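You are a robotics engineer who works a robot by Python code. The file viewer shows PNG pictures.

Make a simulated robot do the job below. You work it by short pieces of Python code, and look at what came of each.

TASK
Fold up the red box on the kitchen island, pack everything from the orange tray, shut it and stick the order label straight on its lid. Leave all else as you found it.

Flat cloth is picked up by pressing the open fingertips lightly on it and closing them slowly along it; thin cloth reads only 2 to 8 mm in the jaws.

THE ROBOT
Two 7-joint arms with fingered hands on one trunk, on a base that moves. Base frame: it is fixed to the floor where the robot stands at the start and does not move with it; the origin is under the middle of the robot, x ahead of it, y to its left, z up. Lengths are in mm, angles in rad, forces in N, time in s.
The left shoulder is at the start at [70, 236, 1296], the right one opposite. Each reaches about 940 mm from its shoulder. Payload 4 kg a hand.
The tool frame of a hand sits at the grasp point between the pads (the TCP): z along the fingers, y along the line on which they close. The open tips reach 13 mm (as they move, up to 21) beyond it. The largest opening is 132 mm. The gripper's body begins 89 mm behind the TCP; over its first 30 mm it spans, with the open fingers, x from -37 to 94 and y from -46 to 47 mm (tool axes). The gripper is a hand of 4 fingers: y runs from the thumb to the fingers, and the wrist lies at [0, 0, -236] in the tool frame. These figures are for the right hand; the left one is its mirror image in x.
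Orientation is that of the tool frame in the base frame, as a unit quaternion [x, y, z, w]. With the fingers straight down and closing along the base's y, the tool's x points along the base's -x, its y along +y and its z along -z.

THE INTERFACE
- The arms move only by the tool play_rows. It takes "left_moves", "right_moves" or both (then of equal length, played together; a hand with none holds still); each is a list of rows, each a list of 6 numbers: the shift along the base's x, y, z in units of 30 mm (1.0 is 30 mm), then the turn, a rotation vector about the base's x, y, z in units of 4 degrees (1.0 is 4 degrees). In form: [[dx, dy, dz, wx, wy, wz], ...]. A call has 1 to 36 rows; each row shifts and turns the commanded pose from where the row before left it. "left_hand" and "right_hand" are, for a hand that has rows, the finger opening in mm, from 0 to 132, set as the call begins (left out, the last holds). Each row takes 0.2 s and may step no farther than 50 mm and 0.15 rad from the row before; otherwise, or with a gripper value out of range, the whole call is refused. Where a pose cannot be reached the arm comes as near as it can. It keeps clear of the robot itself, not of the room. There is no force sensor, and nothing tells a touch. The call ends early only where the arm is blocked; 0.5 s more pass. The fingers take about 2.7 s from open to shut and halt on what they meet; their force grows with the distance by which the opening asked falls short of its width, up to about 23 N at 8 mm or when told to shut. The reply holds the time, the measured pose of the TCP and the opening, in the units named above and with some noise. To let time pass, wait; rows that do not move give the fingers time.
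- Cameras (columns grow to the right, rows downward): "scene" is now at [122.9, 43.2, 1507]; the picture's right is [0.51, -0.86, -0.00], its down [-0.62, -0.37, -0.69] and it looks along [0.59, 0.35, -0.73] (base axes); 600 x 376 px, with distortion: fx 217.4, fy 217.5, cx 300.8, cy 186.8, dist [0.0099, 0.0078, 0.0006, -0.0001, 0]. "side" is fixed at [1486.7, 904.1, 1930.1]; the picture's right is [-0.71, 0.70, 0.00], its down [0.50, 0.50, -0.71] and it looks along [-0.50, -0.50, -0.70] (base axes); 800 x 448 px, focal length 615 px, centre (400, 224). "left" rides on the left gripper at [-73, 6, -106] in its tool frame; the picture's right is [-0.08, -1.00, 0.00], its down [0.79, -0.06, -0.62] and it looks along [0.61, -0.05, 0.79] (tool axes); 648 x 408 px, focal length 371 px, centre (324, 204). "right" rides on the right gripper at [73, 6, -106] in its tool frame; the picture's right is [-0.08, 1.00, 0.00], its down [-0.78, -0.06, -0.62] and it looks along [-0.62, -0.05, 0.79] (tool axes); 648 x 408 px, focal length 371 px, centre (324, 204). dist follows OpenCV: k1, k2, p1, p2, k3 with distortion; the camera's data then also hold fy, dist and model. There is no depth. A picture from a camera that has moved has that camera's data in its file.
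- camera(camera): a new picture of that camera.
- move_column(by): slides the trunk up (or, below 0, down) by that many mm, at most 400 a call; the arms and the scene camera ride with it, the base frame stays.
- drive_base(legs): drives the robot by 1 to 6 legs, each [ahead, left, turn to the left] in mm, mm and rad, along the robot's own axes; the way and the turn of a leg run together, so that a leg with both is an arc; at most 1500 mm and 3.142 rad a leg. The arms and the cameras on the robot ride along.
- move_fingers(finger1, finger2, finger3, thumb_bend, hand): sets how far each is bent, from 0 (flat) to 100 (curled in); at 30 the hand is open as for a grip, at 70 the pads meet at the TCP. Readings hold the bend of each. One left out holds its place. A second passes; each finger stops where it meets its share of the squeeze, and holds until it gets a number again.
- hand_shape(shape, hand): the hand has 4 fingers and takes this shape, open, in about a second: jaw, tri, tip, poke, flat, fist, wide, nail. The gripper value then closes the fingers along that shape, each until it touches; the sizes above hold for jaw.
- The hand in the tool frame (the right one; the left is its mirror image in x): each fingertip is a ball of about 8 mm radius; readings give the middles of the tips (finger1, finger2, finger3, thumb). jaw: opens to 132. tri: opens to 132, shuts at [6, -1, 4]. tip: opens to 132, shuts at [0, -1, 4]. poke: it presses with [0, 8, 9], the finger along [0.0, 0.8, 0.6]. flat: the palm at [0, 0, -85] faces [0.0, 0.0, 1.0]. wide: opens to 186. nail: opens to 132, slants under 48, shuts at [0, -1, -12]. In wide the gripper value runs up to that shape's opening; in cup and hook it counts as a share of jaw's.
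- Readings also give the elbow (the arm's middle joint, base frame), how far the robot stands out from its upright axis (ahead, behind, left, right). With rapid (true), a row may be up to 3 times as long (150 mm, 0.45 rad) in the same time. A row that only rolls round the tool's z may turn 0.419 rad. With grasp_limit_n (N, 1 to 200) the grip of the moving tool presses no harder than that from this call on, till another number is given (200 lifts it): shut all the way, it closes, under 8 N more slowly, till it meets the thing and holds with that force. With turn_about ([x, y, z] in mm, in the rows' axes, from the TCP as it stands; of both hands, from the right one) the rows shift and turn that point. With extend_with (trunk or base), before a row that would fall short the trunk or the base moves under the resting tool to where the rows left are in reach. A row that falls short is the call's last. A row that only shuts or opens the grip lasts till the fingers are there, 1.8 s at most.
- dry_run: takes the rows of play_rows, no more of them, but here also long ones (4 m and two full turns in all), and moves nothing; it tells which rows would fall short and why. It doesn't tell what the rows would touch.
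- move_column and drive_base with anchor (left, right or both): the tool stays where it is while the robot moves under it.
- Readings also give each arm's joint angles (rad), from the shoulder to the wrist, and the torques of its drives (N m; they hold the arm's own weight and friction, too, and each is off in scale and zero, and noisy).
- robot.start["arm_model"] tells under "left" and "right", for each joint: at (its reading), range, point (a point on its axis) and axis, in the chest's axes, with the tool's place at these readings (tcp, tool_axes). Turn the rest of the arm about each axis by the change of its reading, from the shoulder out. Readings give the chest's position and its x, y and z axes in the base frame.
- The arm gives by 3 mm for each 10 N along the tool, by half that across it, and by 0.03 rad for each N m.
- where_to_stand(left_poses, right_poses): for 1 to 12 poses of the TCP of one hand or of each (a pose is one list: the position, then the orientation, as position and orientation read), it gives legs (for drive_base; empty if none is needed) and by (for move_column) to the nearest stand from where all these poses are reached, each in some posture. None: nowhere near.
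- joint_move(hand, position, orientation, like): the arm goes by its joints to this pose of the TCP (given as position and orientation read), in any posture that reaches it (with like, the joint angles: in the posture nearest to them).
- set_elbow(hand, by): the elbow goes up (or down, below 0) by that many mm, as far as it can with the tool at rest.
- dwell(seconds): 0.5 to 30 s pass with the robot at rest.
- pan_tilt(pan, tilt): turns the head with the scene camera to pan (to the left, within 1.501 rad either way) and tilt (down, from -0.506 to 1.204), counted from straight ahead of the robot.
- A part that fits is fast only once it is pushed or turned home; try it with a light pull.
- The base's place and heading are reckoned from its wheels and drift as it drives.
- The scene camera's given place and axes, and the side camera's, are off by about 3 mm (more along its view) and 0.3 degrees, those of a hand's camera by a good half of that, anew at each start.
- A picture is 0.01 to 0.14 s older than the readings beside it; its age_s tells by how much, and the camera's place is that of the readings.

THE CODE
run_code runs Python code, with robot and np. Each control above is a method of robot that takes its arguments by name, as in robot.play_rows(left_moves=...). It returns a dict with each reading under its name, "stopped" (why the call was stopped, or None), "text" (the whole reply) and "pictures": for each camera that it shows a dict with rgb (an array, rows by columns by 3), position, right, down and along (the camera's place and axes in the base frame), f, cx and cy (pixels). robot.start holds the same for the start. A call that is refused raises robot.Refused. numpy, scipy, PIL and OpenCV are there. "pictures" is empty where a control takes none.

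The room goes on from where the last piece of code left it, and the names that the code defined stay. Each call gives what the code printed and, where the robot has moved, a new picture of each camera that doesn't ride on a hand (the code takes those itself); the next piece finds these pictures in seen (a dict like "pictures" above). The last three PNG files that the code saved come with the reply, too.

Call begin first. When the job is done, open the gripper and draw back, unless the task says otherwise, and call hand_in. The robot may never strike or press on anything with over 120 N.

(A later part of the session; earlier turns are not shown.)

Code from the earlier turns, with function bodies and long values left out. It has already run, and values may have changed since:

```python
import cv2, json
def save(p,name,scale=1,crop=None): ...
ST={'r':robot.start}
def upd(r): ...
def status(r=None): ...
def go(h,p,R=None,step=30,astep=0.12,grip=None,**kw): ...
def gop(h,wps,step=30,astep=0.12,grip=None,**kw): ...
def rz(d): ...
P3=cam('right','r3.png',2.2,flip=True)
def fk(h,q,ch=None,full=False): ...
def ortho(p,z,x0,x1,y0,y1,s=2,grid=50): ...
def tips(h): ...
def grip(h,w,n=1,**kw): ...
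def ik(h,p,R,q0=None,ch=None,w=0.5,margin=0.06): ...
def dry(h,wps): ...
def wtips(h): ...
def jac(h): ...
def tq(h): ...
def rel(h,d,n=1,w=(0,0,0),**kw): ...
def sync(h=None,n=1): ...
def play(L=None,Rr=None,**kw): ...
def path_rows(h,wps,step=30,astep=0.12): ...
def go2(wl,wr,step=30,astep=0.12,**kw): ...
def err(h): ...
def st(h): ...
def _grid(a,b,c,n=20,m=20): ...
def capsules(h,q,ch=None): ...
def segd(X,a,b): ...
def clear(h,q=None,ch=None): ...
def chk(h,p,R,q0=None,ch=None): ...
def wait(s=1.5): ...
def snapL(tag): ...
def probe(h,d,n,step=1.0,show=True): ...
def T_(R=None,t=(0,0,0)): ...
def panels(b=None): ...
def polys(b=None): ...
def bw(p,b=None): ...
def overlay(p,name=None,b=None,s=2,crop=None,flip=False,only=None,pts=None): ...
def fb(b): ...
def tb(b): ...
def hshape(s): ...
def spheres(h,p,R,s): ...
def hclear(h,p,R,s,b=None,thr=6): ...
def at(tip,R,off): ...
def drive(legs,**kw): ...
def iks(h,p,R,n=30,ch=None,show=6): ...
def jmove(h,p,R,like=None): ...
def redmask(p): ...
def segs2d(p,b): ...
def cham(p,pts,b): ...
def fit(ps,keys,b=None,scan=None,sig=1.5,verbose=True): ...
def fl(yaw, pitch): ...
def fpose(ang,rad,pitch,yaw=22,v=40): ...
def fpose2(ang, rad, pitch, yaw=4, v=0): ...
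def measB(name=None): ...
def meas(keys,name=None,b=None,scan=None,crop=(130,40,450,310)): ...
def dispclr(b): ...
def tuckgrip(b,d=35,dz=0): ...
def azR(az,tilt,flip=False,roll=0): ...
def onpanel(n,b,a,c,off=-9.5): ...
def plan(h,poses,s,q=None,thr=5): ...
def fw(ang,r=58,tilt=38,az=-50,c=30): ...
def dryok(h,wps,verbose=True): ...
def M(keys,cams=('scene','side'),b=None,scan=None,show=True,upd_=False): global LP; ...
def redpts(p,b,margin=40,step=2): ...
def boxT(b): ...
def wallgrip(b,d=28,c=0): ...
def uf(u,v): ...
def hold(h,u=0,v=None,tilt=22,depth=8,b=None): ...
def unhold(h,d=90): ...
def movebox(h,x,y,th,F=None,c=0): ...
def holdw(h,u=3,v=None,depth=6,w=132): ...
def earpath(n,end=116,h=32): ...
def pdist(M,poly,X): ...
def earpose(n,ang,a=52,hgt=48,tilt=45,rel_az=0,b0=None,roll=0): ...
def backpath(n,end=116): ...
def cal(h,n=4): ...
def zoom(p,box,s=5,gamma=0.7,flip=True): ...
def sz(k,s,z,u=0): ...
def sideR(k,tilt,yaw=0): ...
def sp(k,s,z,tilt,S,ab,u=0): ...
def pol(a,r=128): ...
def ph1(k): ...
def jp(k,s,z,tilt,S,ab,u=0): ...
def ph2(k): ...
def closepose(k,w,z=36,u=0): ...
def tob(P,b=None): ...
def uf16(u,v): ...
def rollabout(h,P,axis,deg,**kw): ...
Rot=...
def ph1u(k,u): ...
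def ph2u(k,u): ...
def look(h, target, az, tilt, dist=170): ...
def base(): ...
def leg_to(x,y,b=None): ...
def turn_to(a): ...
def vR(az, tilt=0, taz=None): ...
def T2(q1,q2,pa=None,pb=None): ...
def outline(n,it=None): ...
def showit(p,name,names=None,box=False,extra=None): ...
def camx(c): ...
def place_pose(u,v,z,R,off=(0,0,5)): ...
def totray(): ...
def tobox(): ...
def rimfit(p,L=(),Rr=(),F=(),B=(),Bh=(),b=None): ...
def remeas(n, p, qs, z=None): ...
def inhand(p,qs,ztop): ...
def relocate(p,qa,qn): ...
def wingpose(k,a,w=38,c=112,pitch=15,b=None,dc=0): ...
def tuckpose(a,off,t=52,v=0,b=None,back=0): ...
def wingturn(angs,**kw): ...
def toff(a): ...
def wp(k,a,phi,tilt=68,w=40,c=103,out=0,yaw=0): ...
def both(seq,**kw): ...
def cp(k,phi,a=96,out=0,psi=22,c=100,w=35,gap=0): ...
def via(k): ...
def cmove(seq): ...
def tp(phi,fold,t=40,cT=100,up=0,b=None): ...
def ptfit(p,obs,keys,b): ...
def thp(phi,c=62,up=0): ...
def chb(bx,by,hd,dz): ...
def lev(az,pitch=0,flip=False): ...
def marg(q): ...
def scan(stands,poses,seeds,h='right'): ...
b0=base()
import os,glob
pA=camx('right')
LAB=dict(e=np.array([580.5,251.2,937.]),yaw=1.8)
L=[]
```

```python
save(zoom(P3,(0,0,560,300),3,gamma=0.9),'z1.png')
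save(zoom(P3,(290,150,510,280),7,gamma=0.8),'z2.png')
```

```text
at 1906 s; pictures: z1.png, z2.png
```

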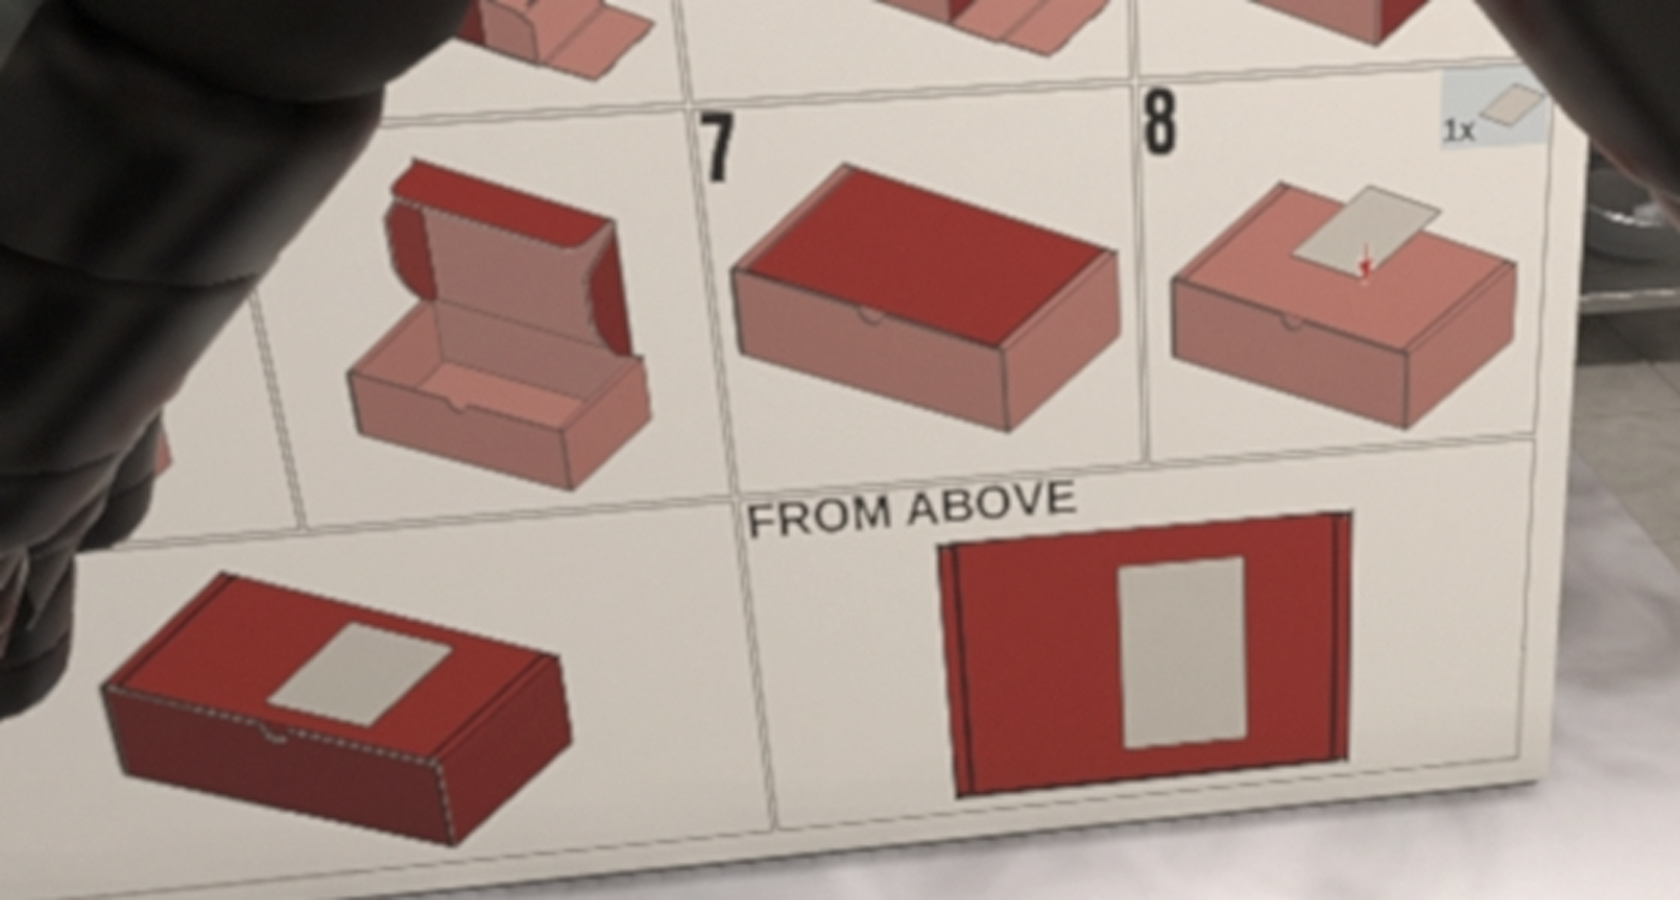

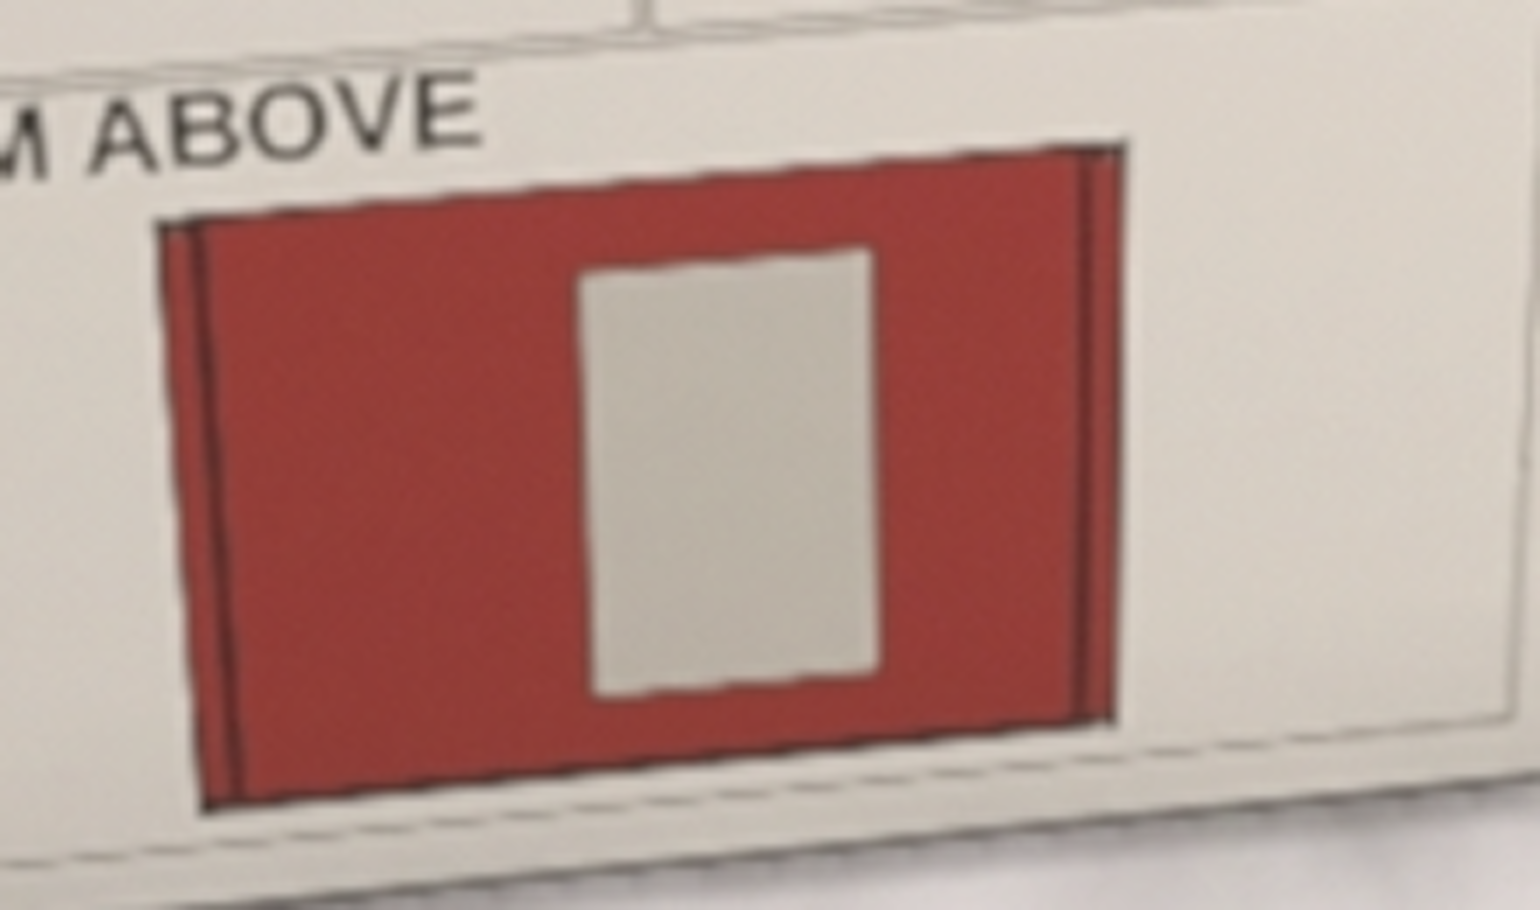

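```python
rel('right',[0,0,60],2)
Rk=lev(LAB['yaw']);Pk=np.array([470,260,1080.])
q1=chk('right',Pk,Rk,[0.9,1.05,-1.3,1.3,-0.1,1.1,1.0]);q0=np.array(ST['r']['right_joint angles'])
ok=True
for s in np.linspace(0,1,9):
    q=q0+(q1-q0)*s;P,T=fk('right',q);c=clear('right',q);print(P.round(),c,hclear('right',P,Rot.from_matrix(T),[30]*4,thr=50));ok&=c[0]>80 and c[1]>60
if ok:
    grip('right',50,2);jmove('right',Pk,Rk,q1)
status()
```

```text
right [ 470.  260. 1080.] e 0.0 0.0 q [1.0, 1.29, -1.16, 1.35, -0.19, 1.25, 1.19] elb [ 142.4  590.4 1159.9] clear sign/table (312, 171)
[ 427.  313. 1082.] (347, 283) 
[ 497.  313. 1048.] (302, 245) 
[ 552.  314. 1032.] (273, 211) 
[ 587.  312. 1032.] (255, 187) disp:th2:47 disp:thtip:41
[ 600.  303. 1040.] (246, 177) disp:th1:48 disp:th2:37 disp:thtip:33
[ 591.  289. 1051.] (245, 177) disp:th1:46 disp:th2:36 disp:thtip:32
[ 564.  275. 1062.] (254, 175) disp:th2:47 disp:thtip:41
[ 521.  264. 1072.] (277, 172) 
[ 470.  260. 1080.] (312, 171) 
right [ 469.3  259.9 1078.6] err [-0.7 -0.1 -1.4 -0.2 -0.1  0.2] w 49.7 q [0.97, 1.28, -1.11, 1.34, -0.27, 1.26, 1.13] elb [144.5, 591.1, 1155.3] tips [[472.6, 283.1, 1111.2], [474.5, 260.1, 1111.4], [475.4, 236.6, 1111.4], [473.1, 260.2, 1043.6]]
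left [989.5, 647.6, 1086.3] y [-0.31, 0.95, -0.01] z [-0.17, -0.06, -0.98] w 118.6 jaw q [2.566, 1.101, -2.098, 2.297, -1.403, 0.628, -0.384] elb [1185.2, 921.8, 1363.6]
right [469.3, 259.9, 1078.6] y [-0.0, 0.0, 1.0] z [1.0, 0.04, 0.0] w 49.7 jaw q [0.972, 1.283, -1.107, 1.344, -0.269, 1.258, 1.129] elb [144.5, 591.1, 1155.3]
t 1914.0 stopped None base [621.9, 936.4, -1.261] trunk [-699.0, 241.0]
at 1914 s; pictures: scene, side
```

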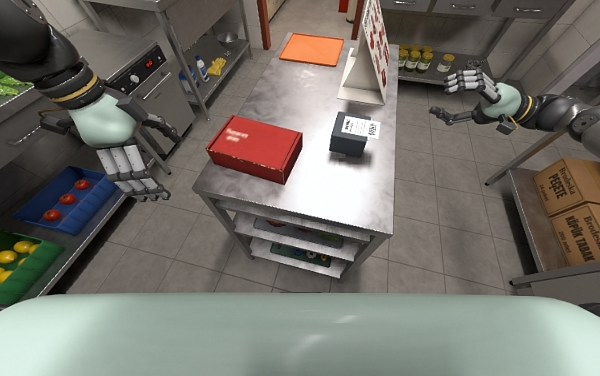

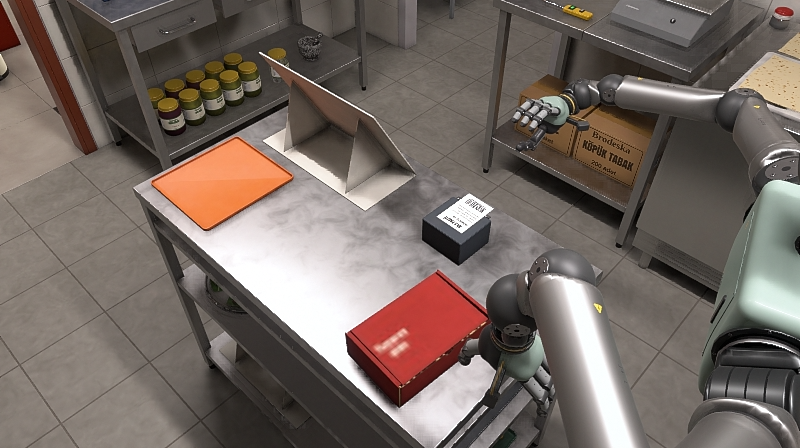

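```python
dL=rz(LAB['yaw']).apply([1,0,0])
def pk(d,dz=0): return LAB['e']+dL*(d-4.5)+[0,0,1+dz]
gop('right',[(pk(-80,60),Rk),(pk(-60,0),Rk),(pk(-30,0),Rk)],step=15,grip=30)
print(np.round(wtips('right'),1),err('right'))
for az,tl,di in [(-135,10,230),(-150,5,230),(-120,10,230)]:
    p,R=look('left',(620,250,937),az,tl,di);chk('left',p,R);print(hclear('left',p,R,[30]*4,thr=50))
pR=camx('right');save(zoom(pR,(0,0,648,408),2,gamma=0.8),'right.png')
```

```text
[[550.6 274.6 960.9]
 [551.3 249.8 961.2]
 [551.1 227.2 961.5]
 [550.  250.1 912.4]] [-0.1  0.3 -0.1  0.   0.   0. ]
left [673.9 311.7 999.5] e 0.0 0.0 q [1.97, -0.25, -2.06, 0.96, -1.09, 0.63, 0.24] elb [ 852.9  611.7 1332.6] clear sign/table (244, 199)
disp:f3tip:48 disp:th2:47 disp:thtip:39
left [ 683.   292.7 1006.3] e 5.9 2.8 q [2.05, -0.34, -2.35, 0.89, -0.84, 0.91, 0.12] elb [ 825.2  618.5 1344.4] clear sign/table (225, 206)
disp:thtip:45
left [656.1 323.5 999.5] e 0.0 0.0 q [1.97, -0.26, -1.98, 1.01, -1.15, 0.52, 0.52] elb [ 848.4  611.8 1332.3] clear sign/table (261, 199)
disp:f3tip:45 disp:th2:46 disp:thtip:39
at 1917 s; pictures: scene, side, right.png
```

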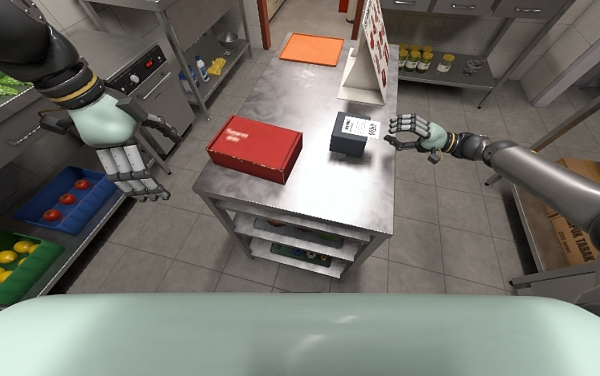

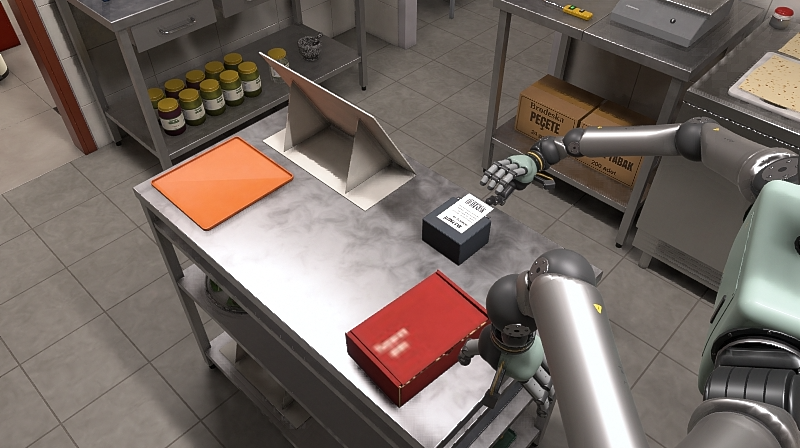

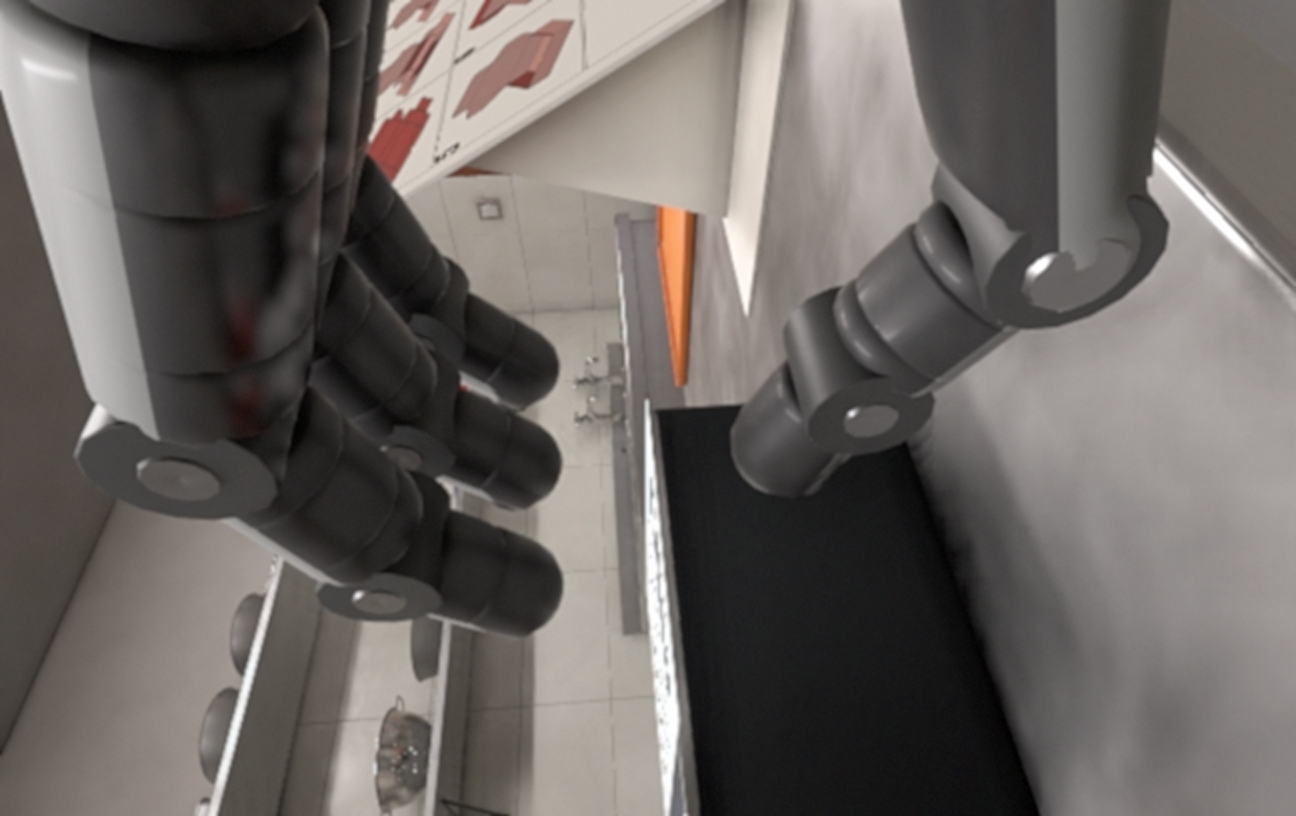

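```python
def labo(e=None,yaw=None):
    e=LAB['e'] if e is None else e;Rz=rz(LAB['yaw'] if yaw is None else yaw)
    return e+Rz.apply([[0,38.2,0],[114.5,38.2,0],[114.5,-38.2,0],[0,-38.2,0],[0,38.2,0]])
showit(pR,'right.png',extra=[labo()])
p,R=look('left',(625,255,937),-120,10,290);chk('left',p,R);print(hclear('left',p,R,[30]*4,thr=50))
gop('left',[(np.array([800,500,1090.]),R),(p,R)],grip=132)
pL=camx('left');showit(pL,'left.png',extra=[labo()])
save(ortho(pL,937,520,720,180,340,s=5,grid=20),'o1.png')
```

```text
left [ 680.9  368.8 1039.7] e 0.0 0.0 q [2.06, -0.08, -1.88, 1.31, -1.2, 0.46, 0.62] elb [ 905.2  629.4 1370.2] clear sign/table (305, 239)
at 1921 s; pictures: scene, side, right.png, left.png, o1.png
```

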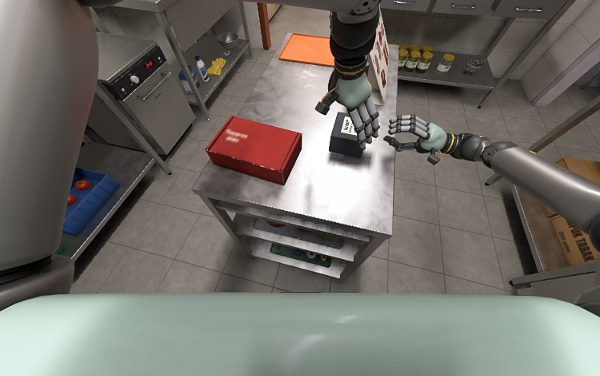

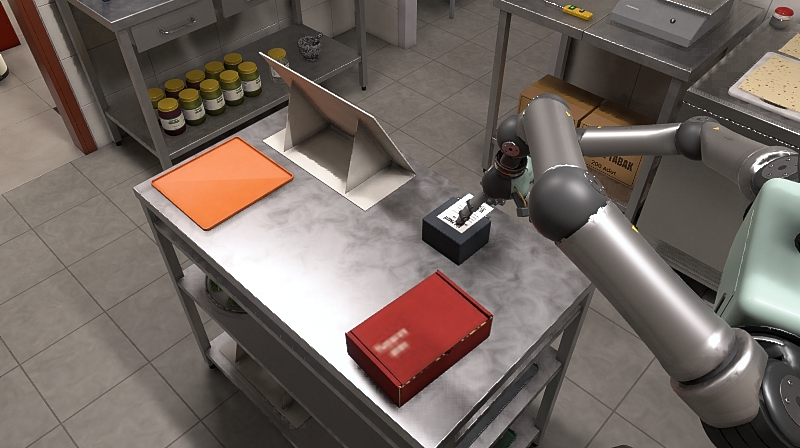

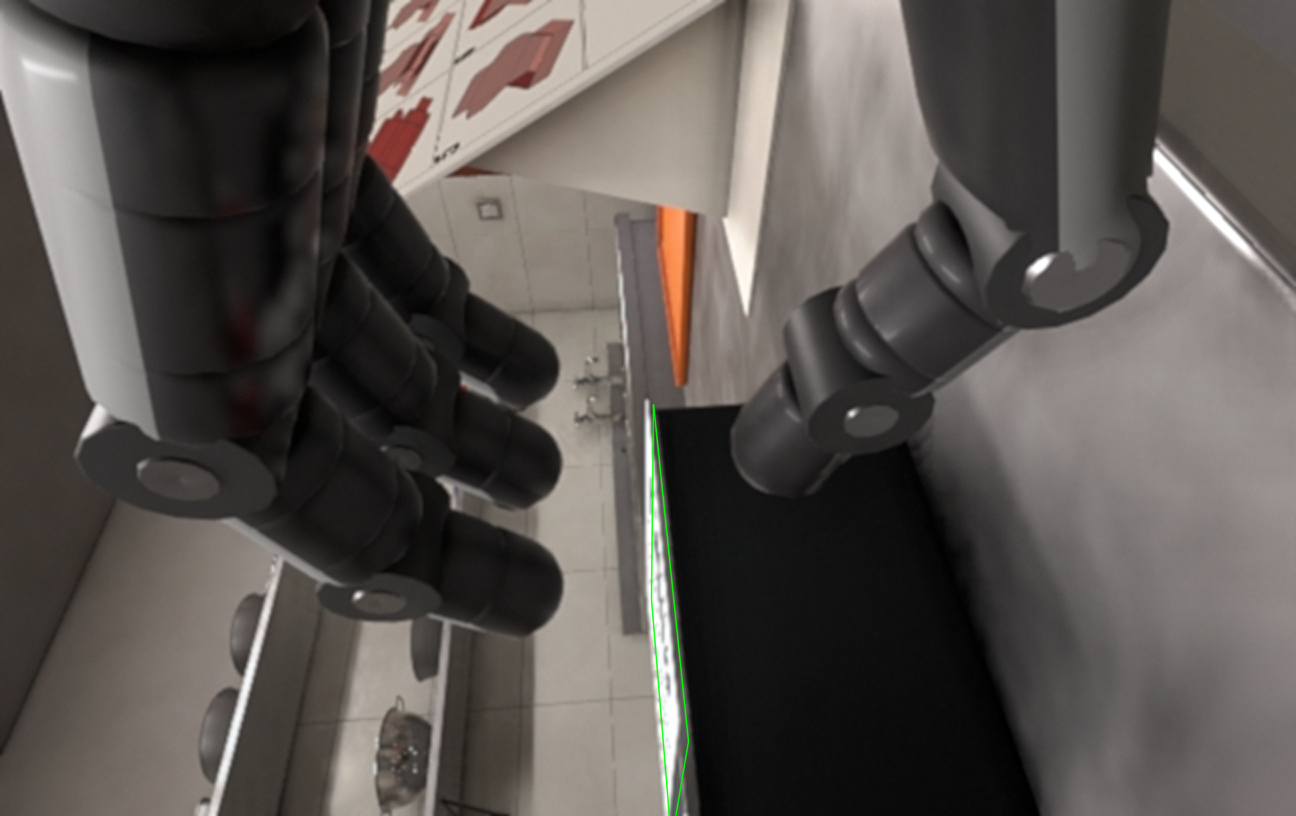

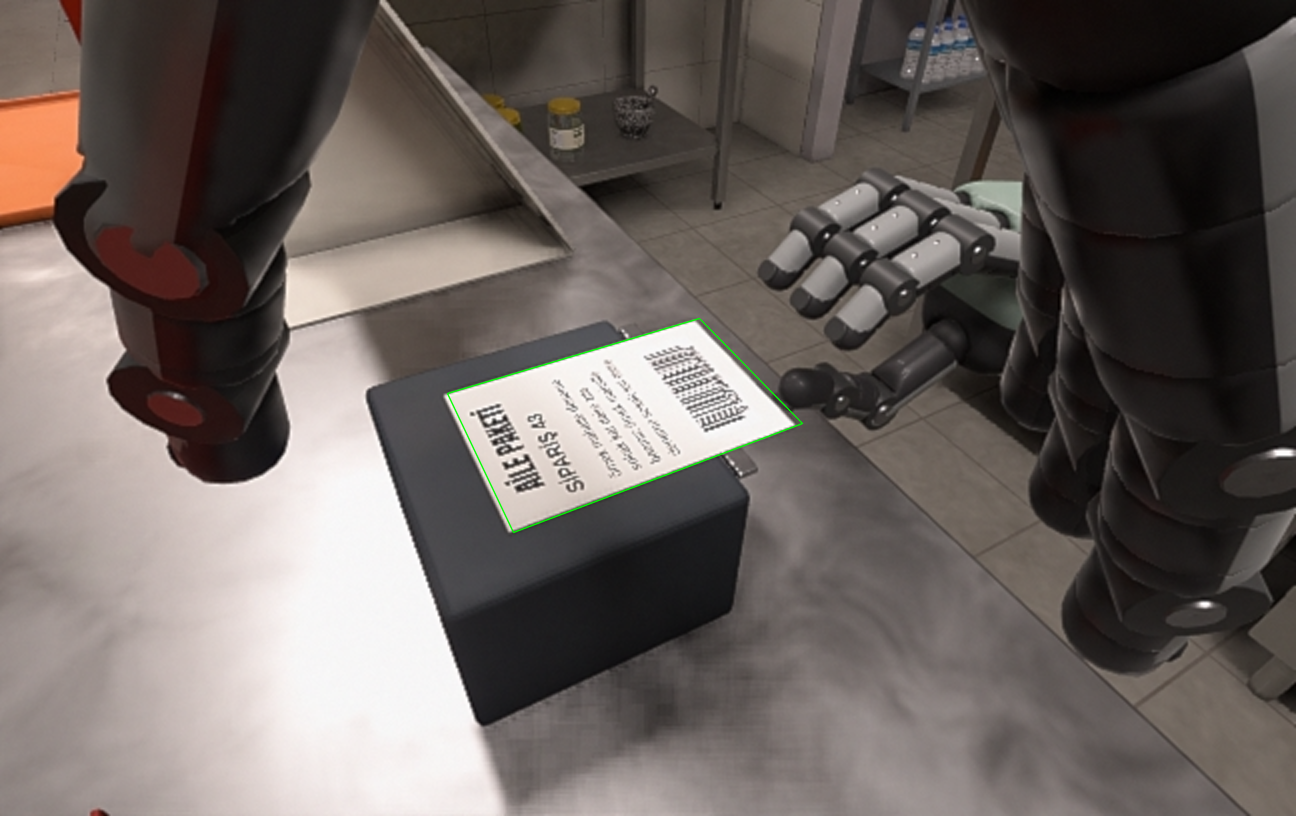

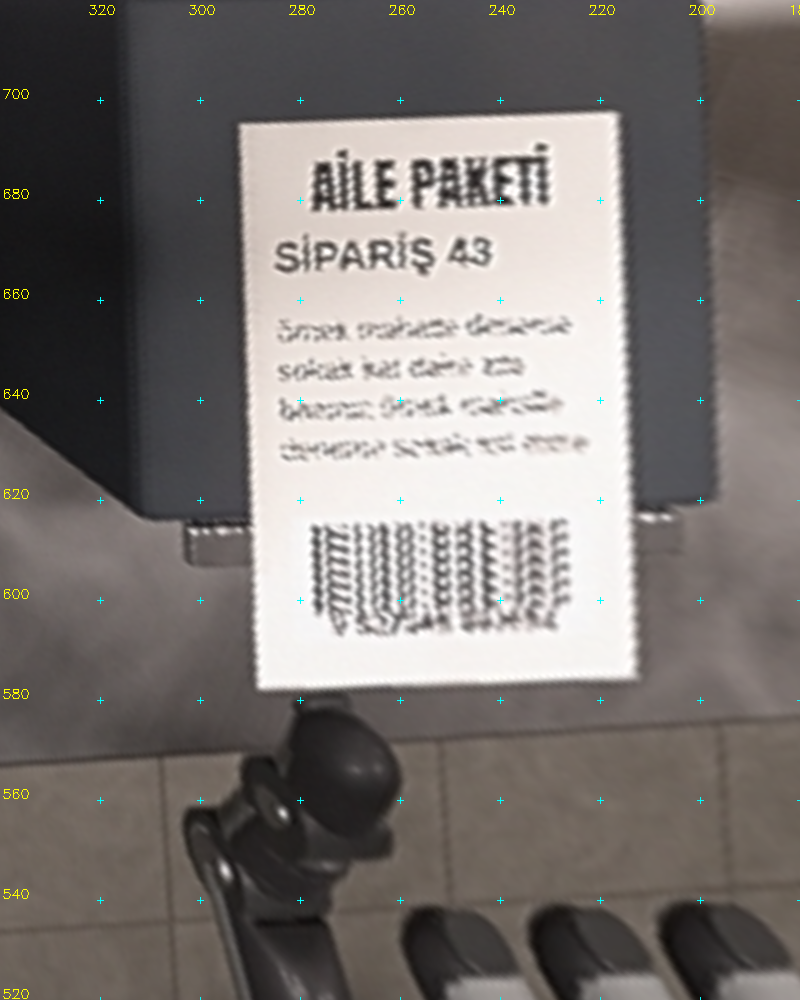

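```python
LAB['e']=np.array([581.3,251.0,937.3])
go('right',pk(-10),Rk,step=8,grip=16);go('right',pk(11),Rk,step=5)
print(np.round(wtips('right'),1),err('right'))
pR=camx('right');pL=camx('left')
save(zoom(pR,(240,170,420,340),6,gamma=0.7),'z1.png')
save(zoom(pL,(280,110,480,260),6,gamma=0.8),'z2.png')
```

```text
[[590.7 273.5 953.8]
 [592.4 250.  952.6]
 [591.2 228.  953.4]
 [590.3 249.7 919.3]] [-1.9 -1.  -1.   0.  -0.1  0.1]
at 1924 s; pictures: scene, side, z1.png, z2.png
```

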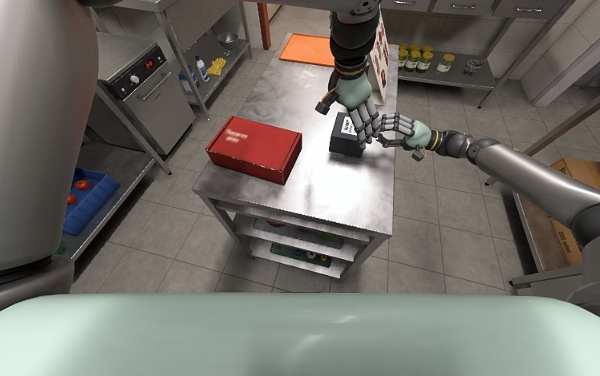

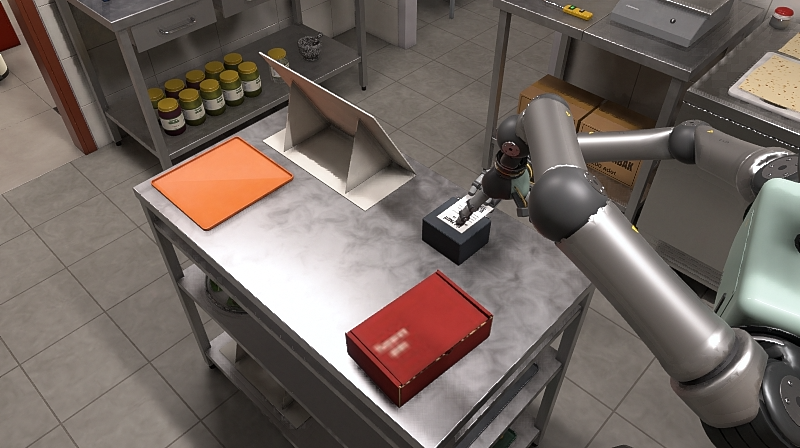

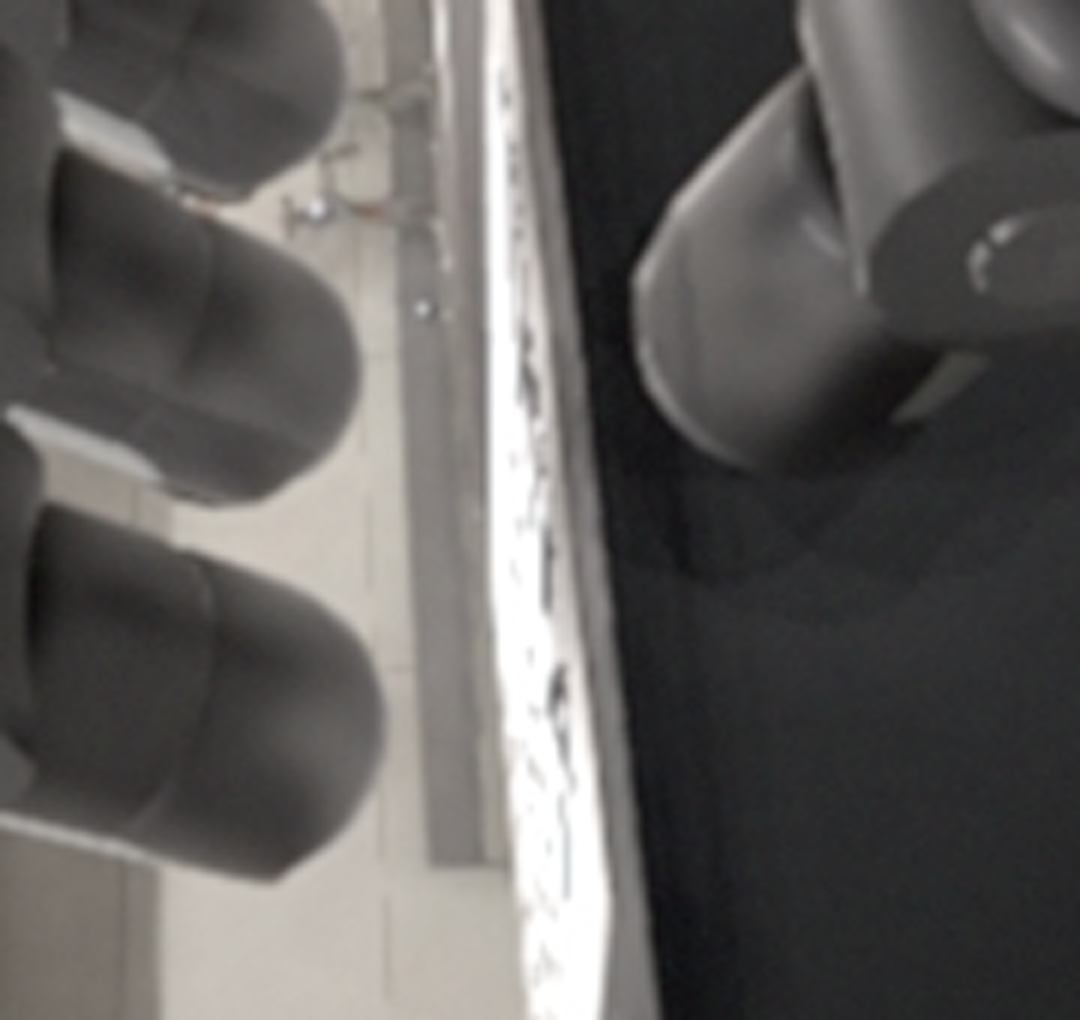

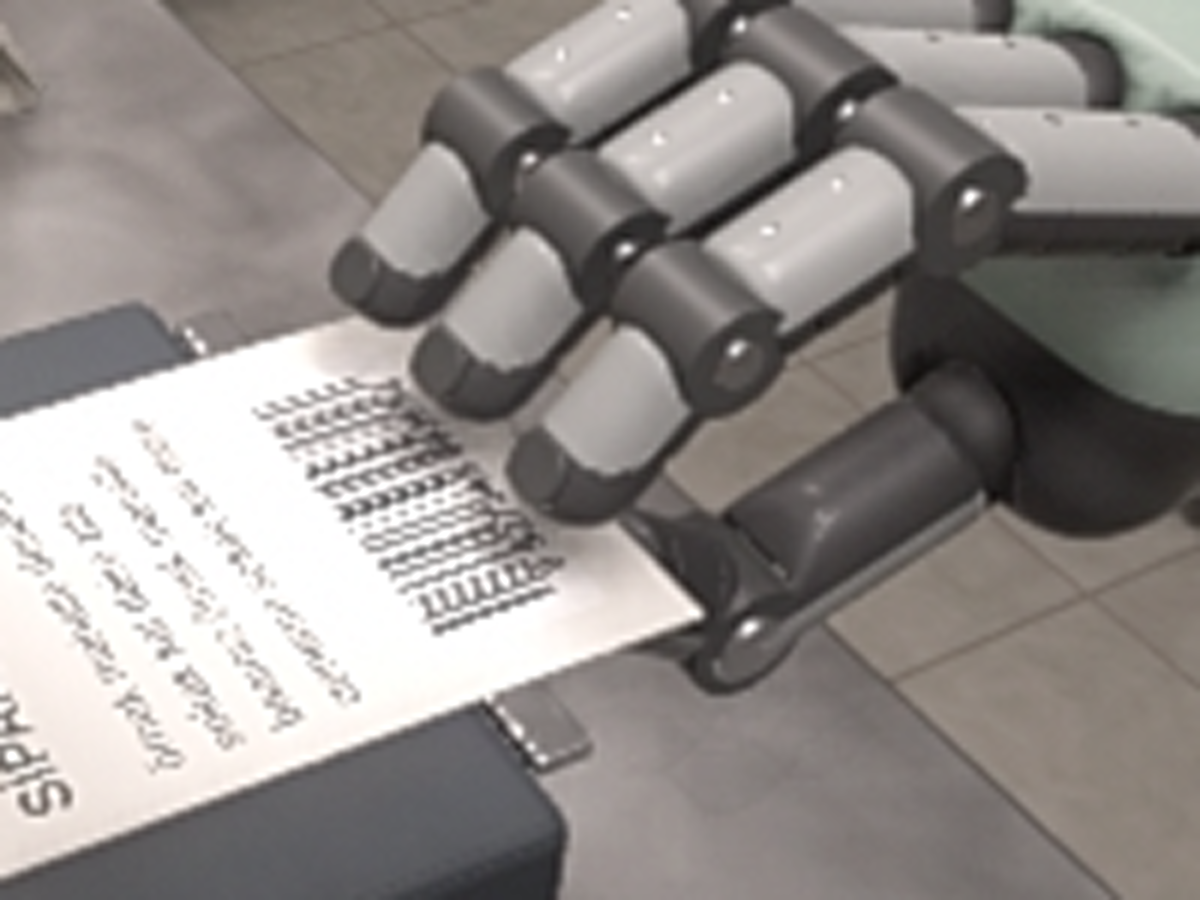

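```python
go('right',pk(12.5,-1.5),Rk,step=2)
grip('right',0,8,grasp_limit_n=10);wait(1.0)
print(np.round(wtips('right'),1),err('right'),ST['r']['right_grip_width'],ST['r']['right_bend'],np.round(tips('right'),1))
pR=camx('right');pL=camx('left')
save(zoom(pR,(240,170,420,400),5,gamma=0.7),'z1.png')
save(zoom(pL,(190,110,480,290),5,gamma=0.8),'z2.png')
```

```text
[[593.2 274.2 943. ]
 [594.2 250.2 942.4]
 [594.8 227.6 942.1]
 [591.6 250.4 928.3]] [ 0.  -1.  -0.2  0.  -0.1  0.1] 0.0 [71.0, 71.0, 71.0, 71.0] [[ 23.8   6.4   4.7]
 [ -0.3   5.8   4.9]
 [-22.9   5.5   4.7]
 [  0.   -8.3   2.3]]
at 1928 s; pictures: scene, side, z1.png, z2.png
```

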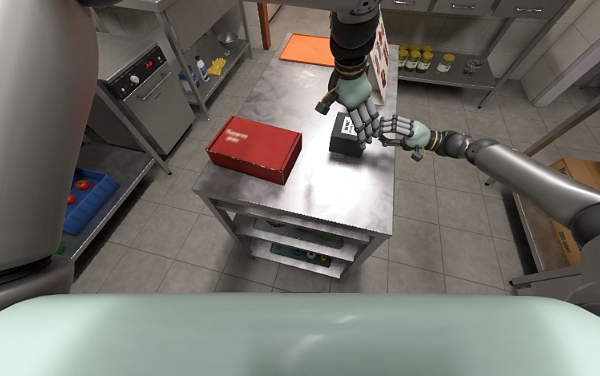

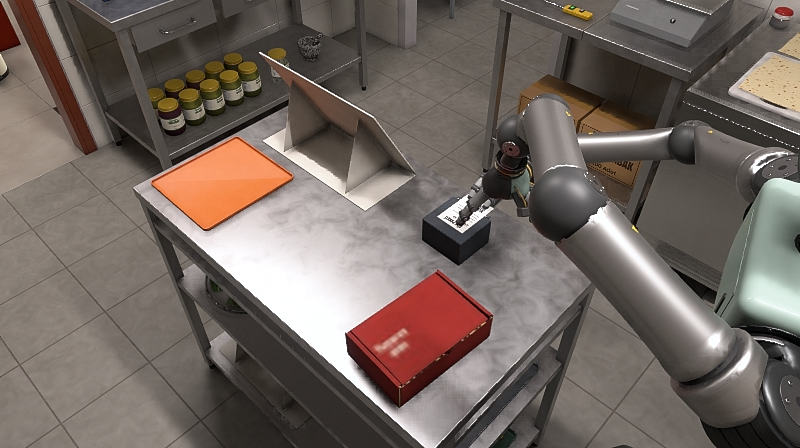

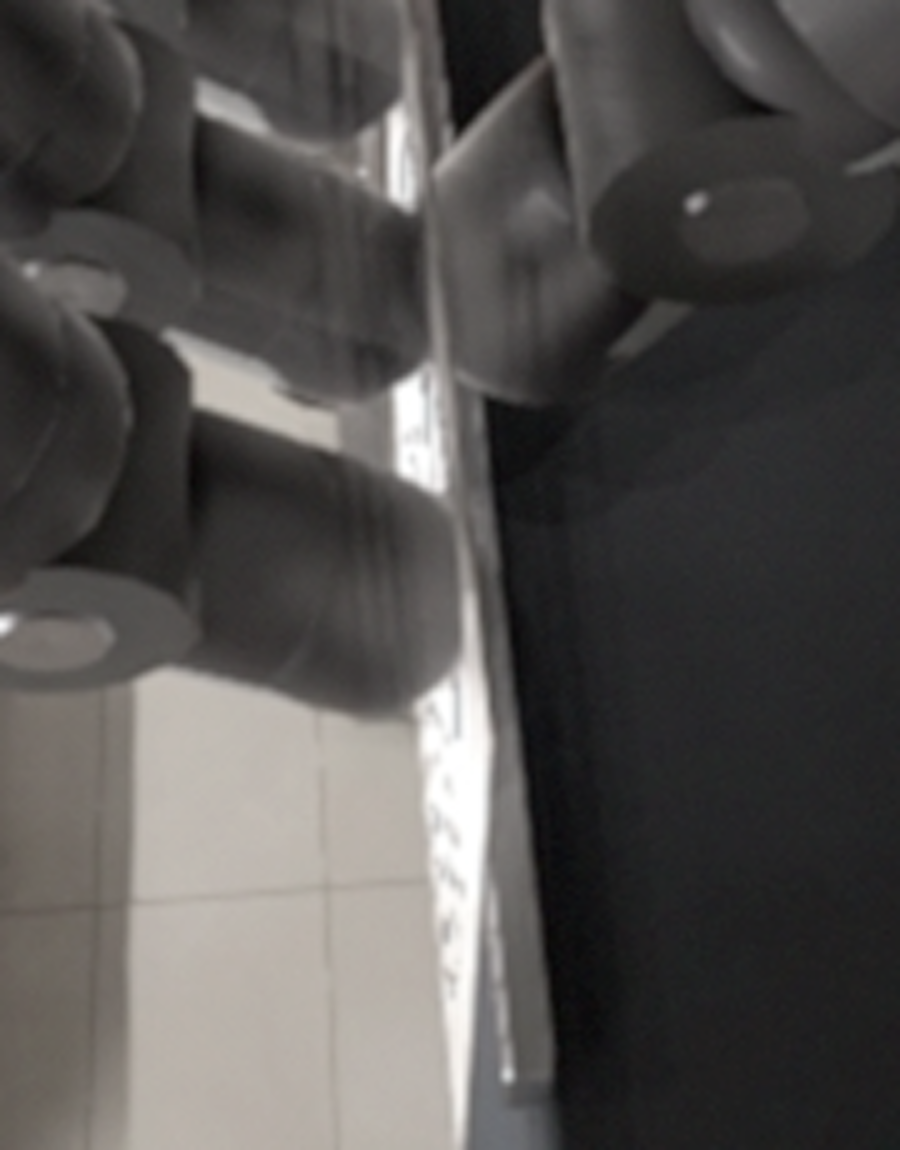

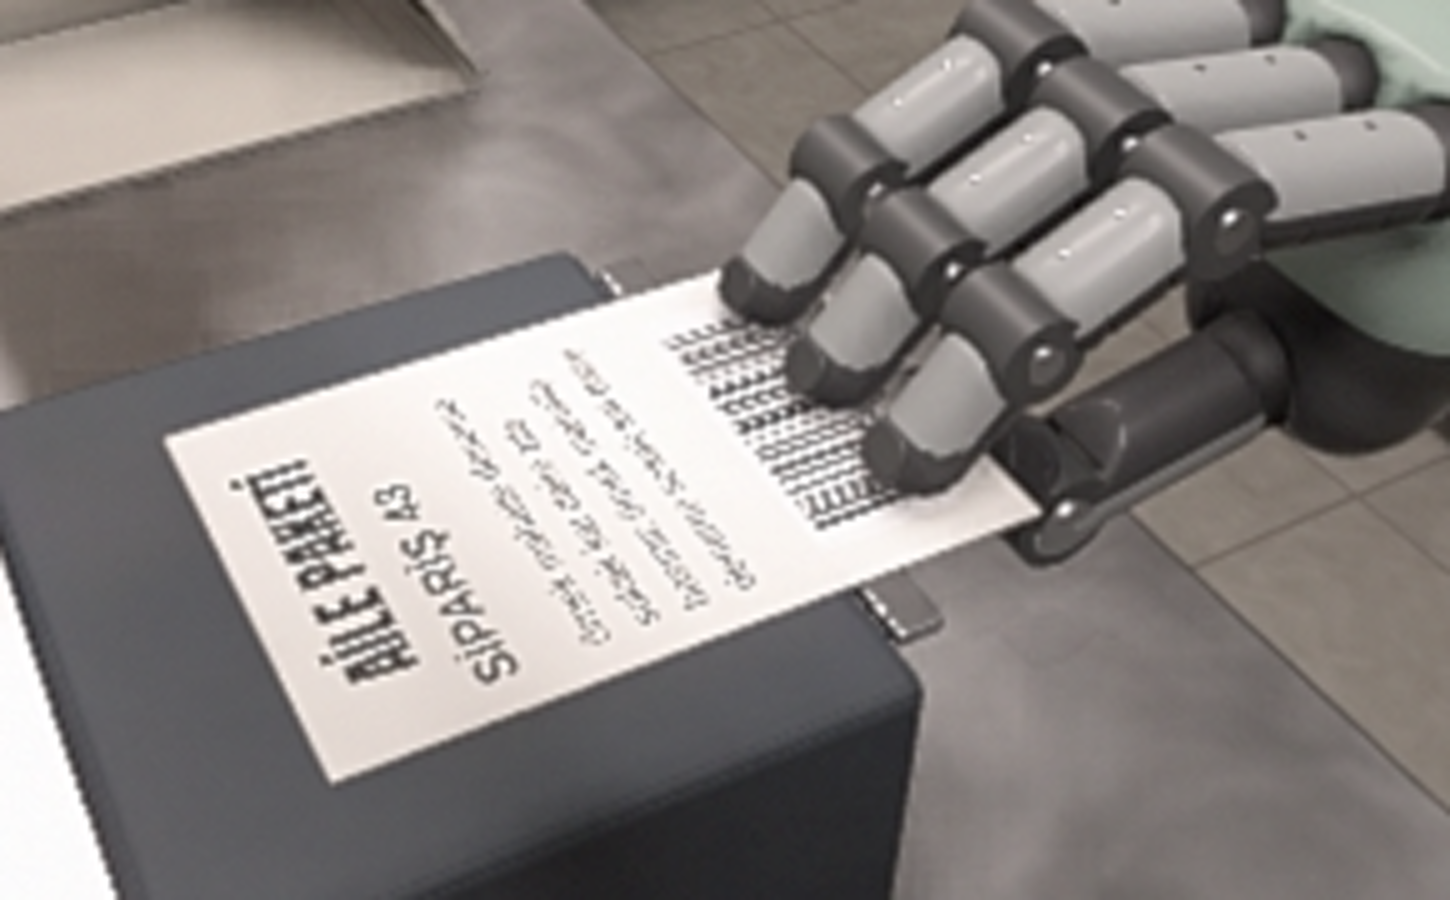

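```python
rel('right',[0.5,0,12],6)
print(np.round(wtips('right'),1),err('right'),ST['r']['right_grip_width'])
def views():
    global pR,pL
    pR=camx('right');pL=camx('left')
    save(zoom(pR,(240,170,460,408),4,gamma=0.7),'z1.png')
    save(zoom(pL,(150,60,480,300),4,gamma=0.8),'z2.png')
views()
```

```text
[[593.9 274.8 955.4]
 [595.  251.  955. ]
 [594.9 227.8 956.4]
 [592.2 250.9 941.7]] [ 0.1 -0.5  1.2  0.   0.   0. ] 0.0
at 1930 s; pictures: scene, side, z1.png, z2.png
```

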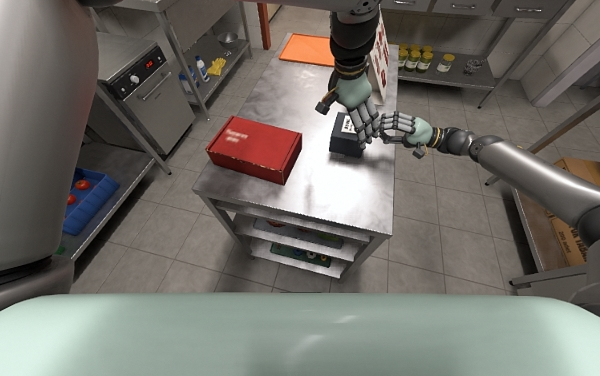

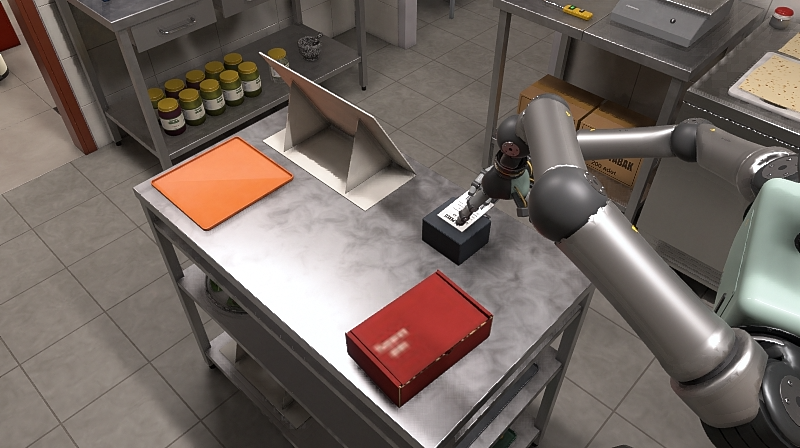

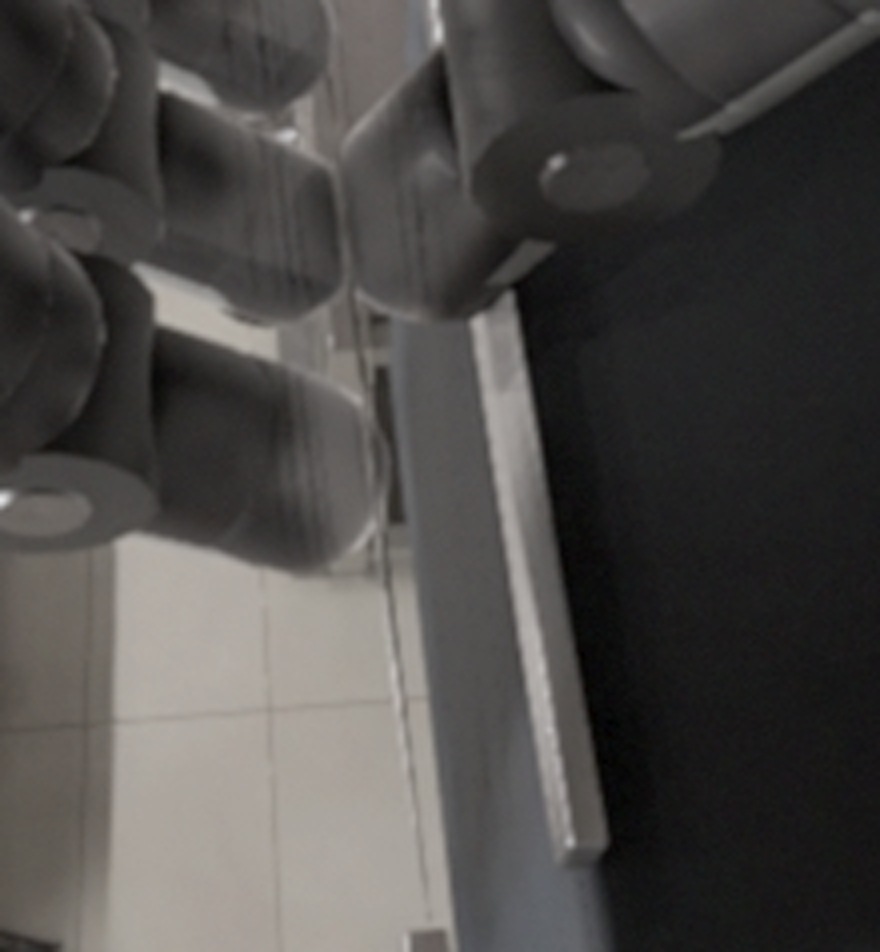

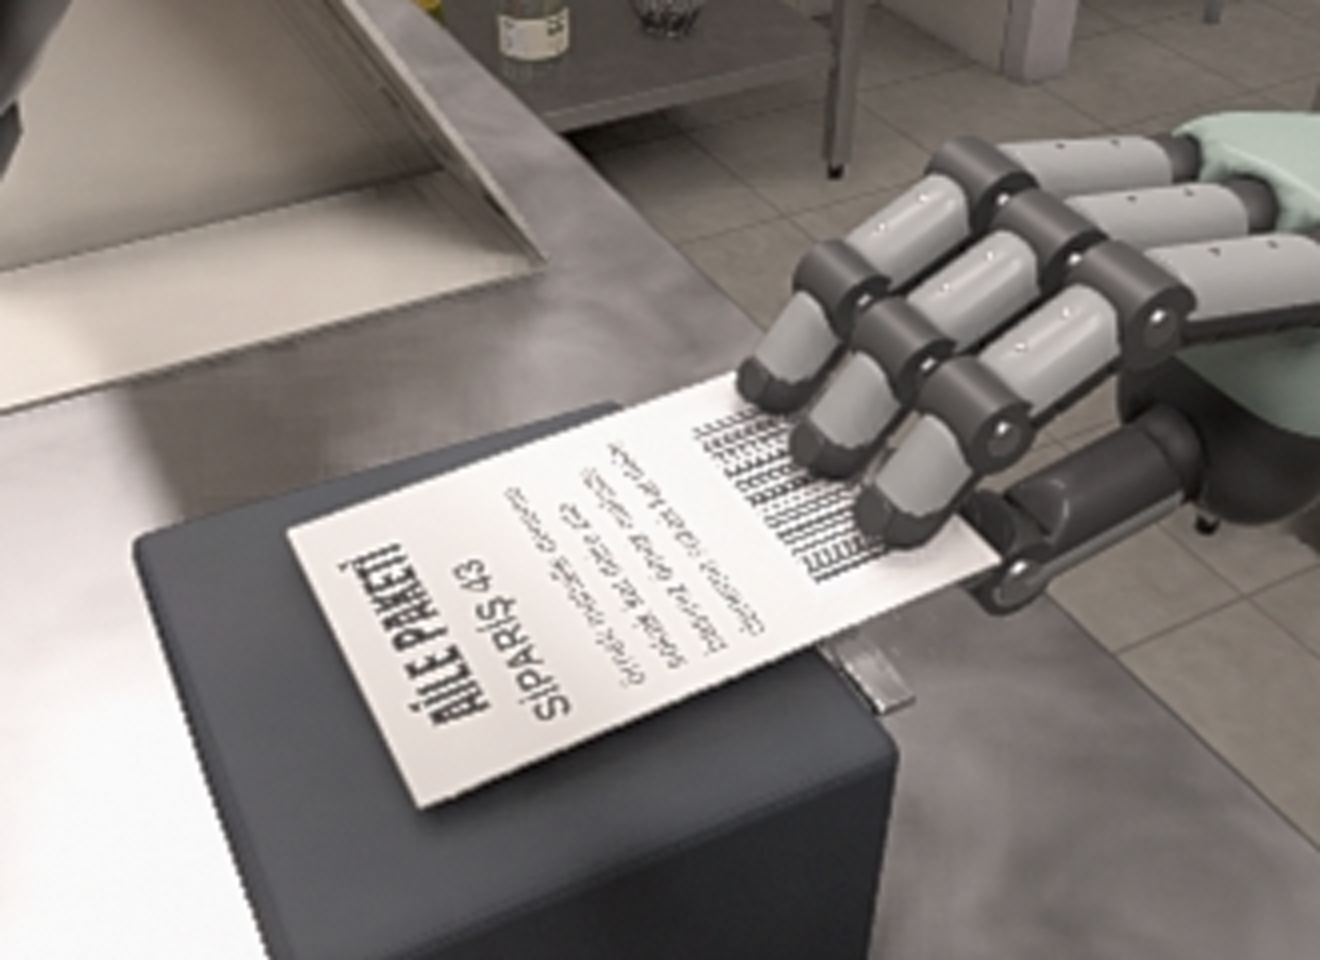

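```python
rel('right',[0,0,25],8)
print(np.round(wtips('right'),1),err('right'),ST['r']['right_grip_width'])
views();showit(pL,'left.png',extra=[labo(LAB['e']+[0,0,37])])
```

```text
[[592.9 275.4 978.5]
 [594.  251.5 978.1]
 [594.  228.4 979.5]
 [591.2 251.4 964.8]] [-0.9  0.  -0.7 -0.1 -0.1  0.1] 0.0
at 1932 s; pictures: scene, side, z1.png, z2.png, left.png
```

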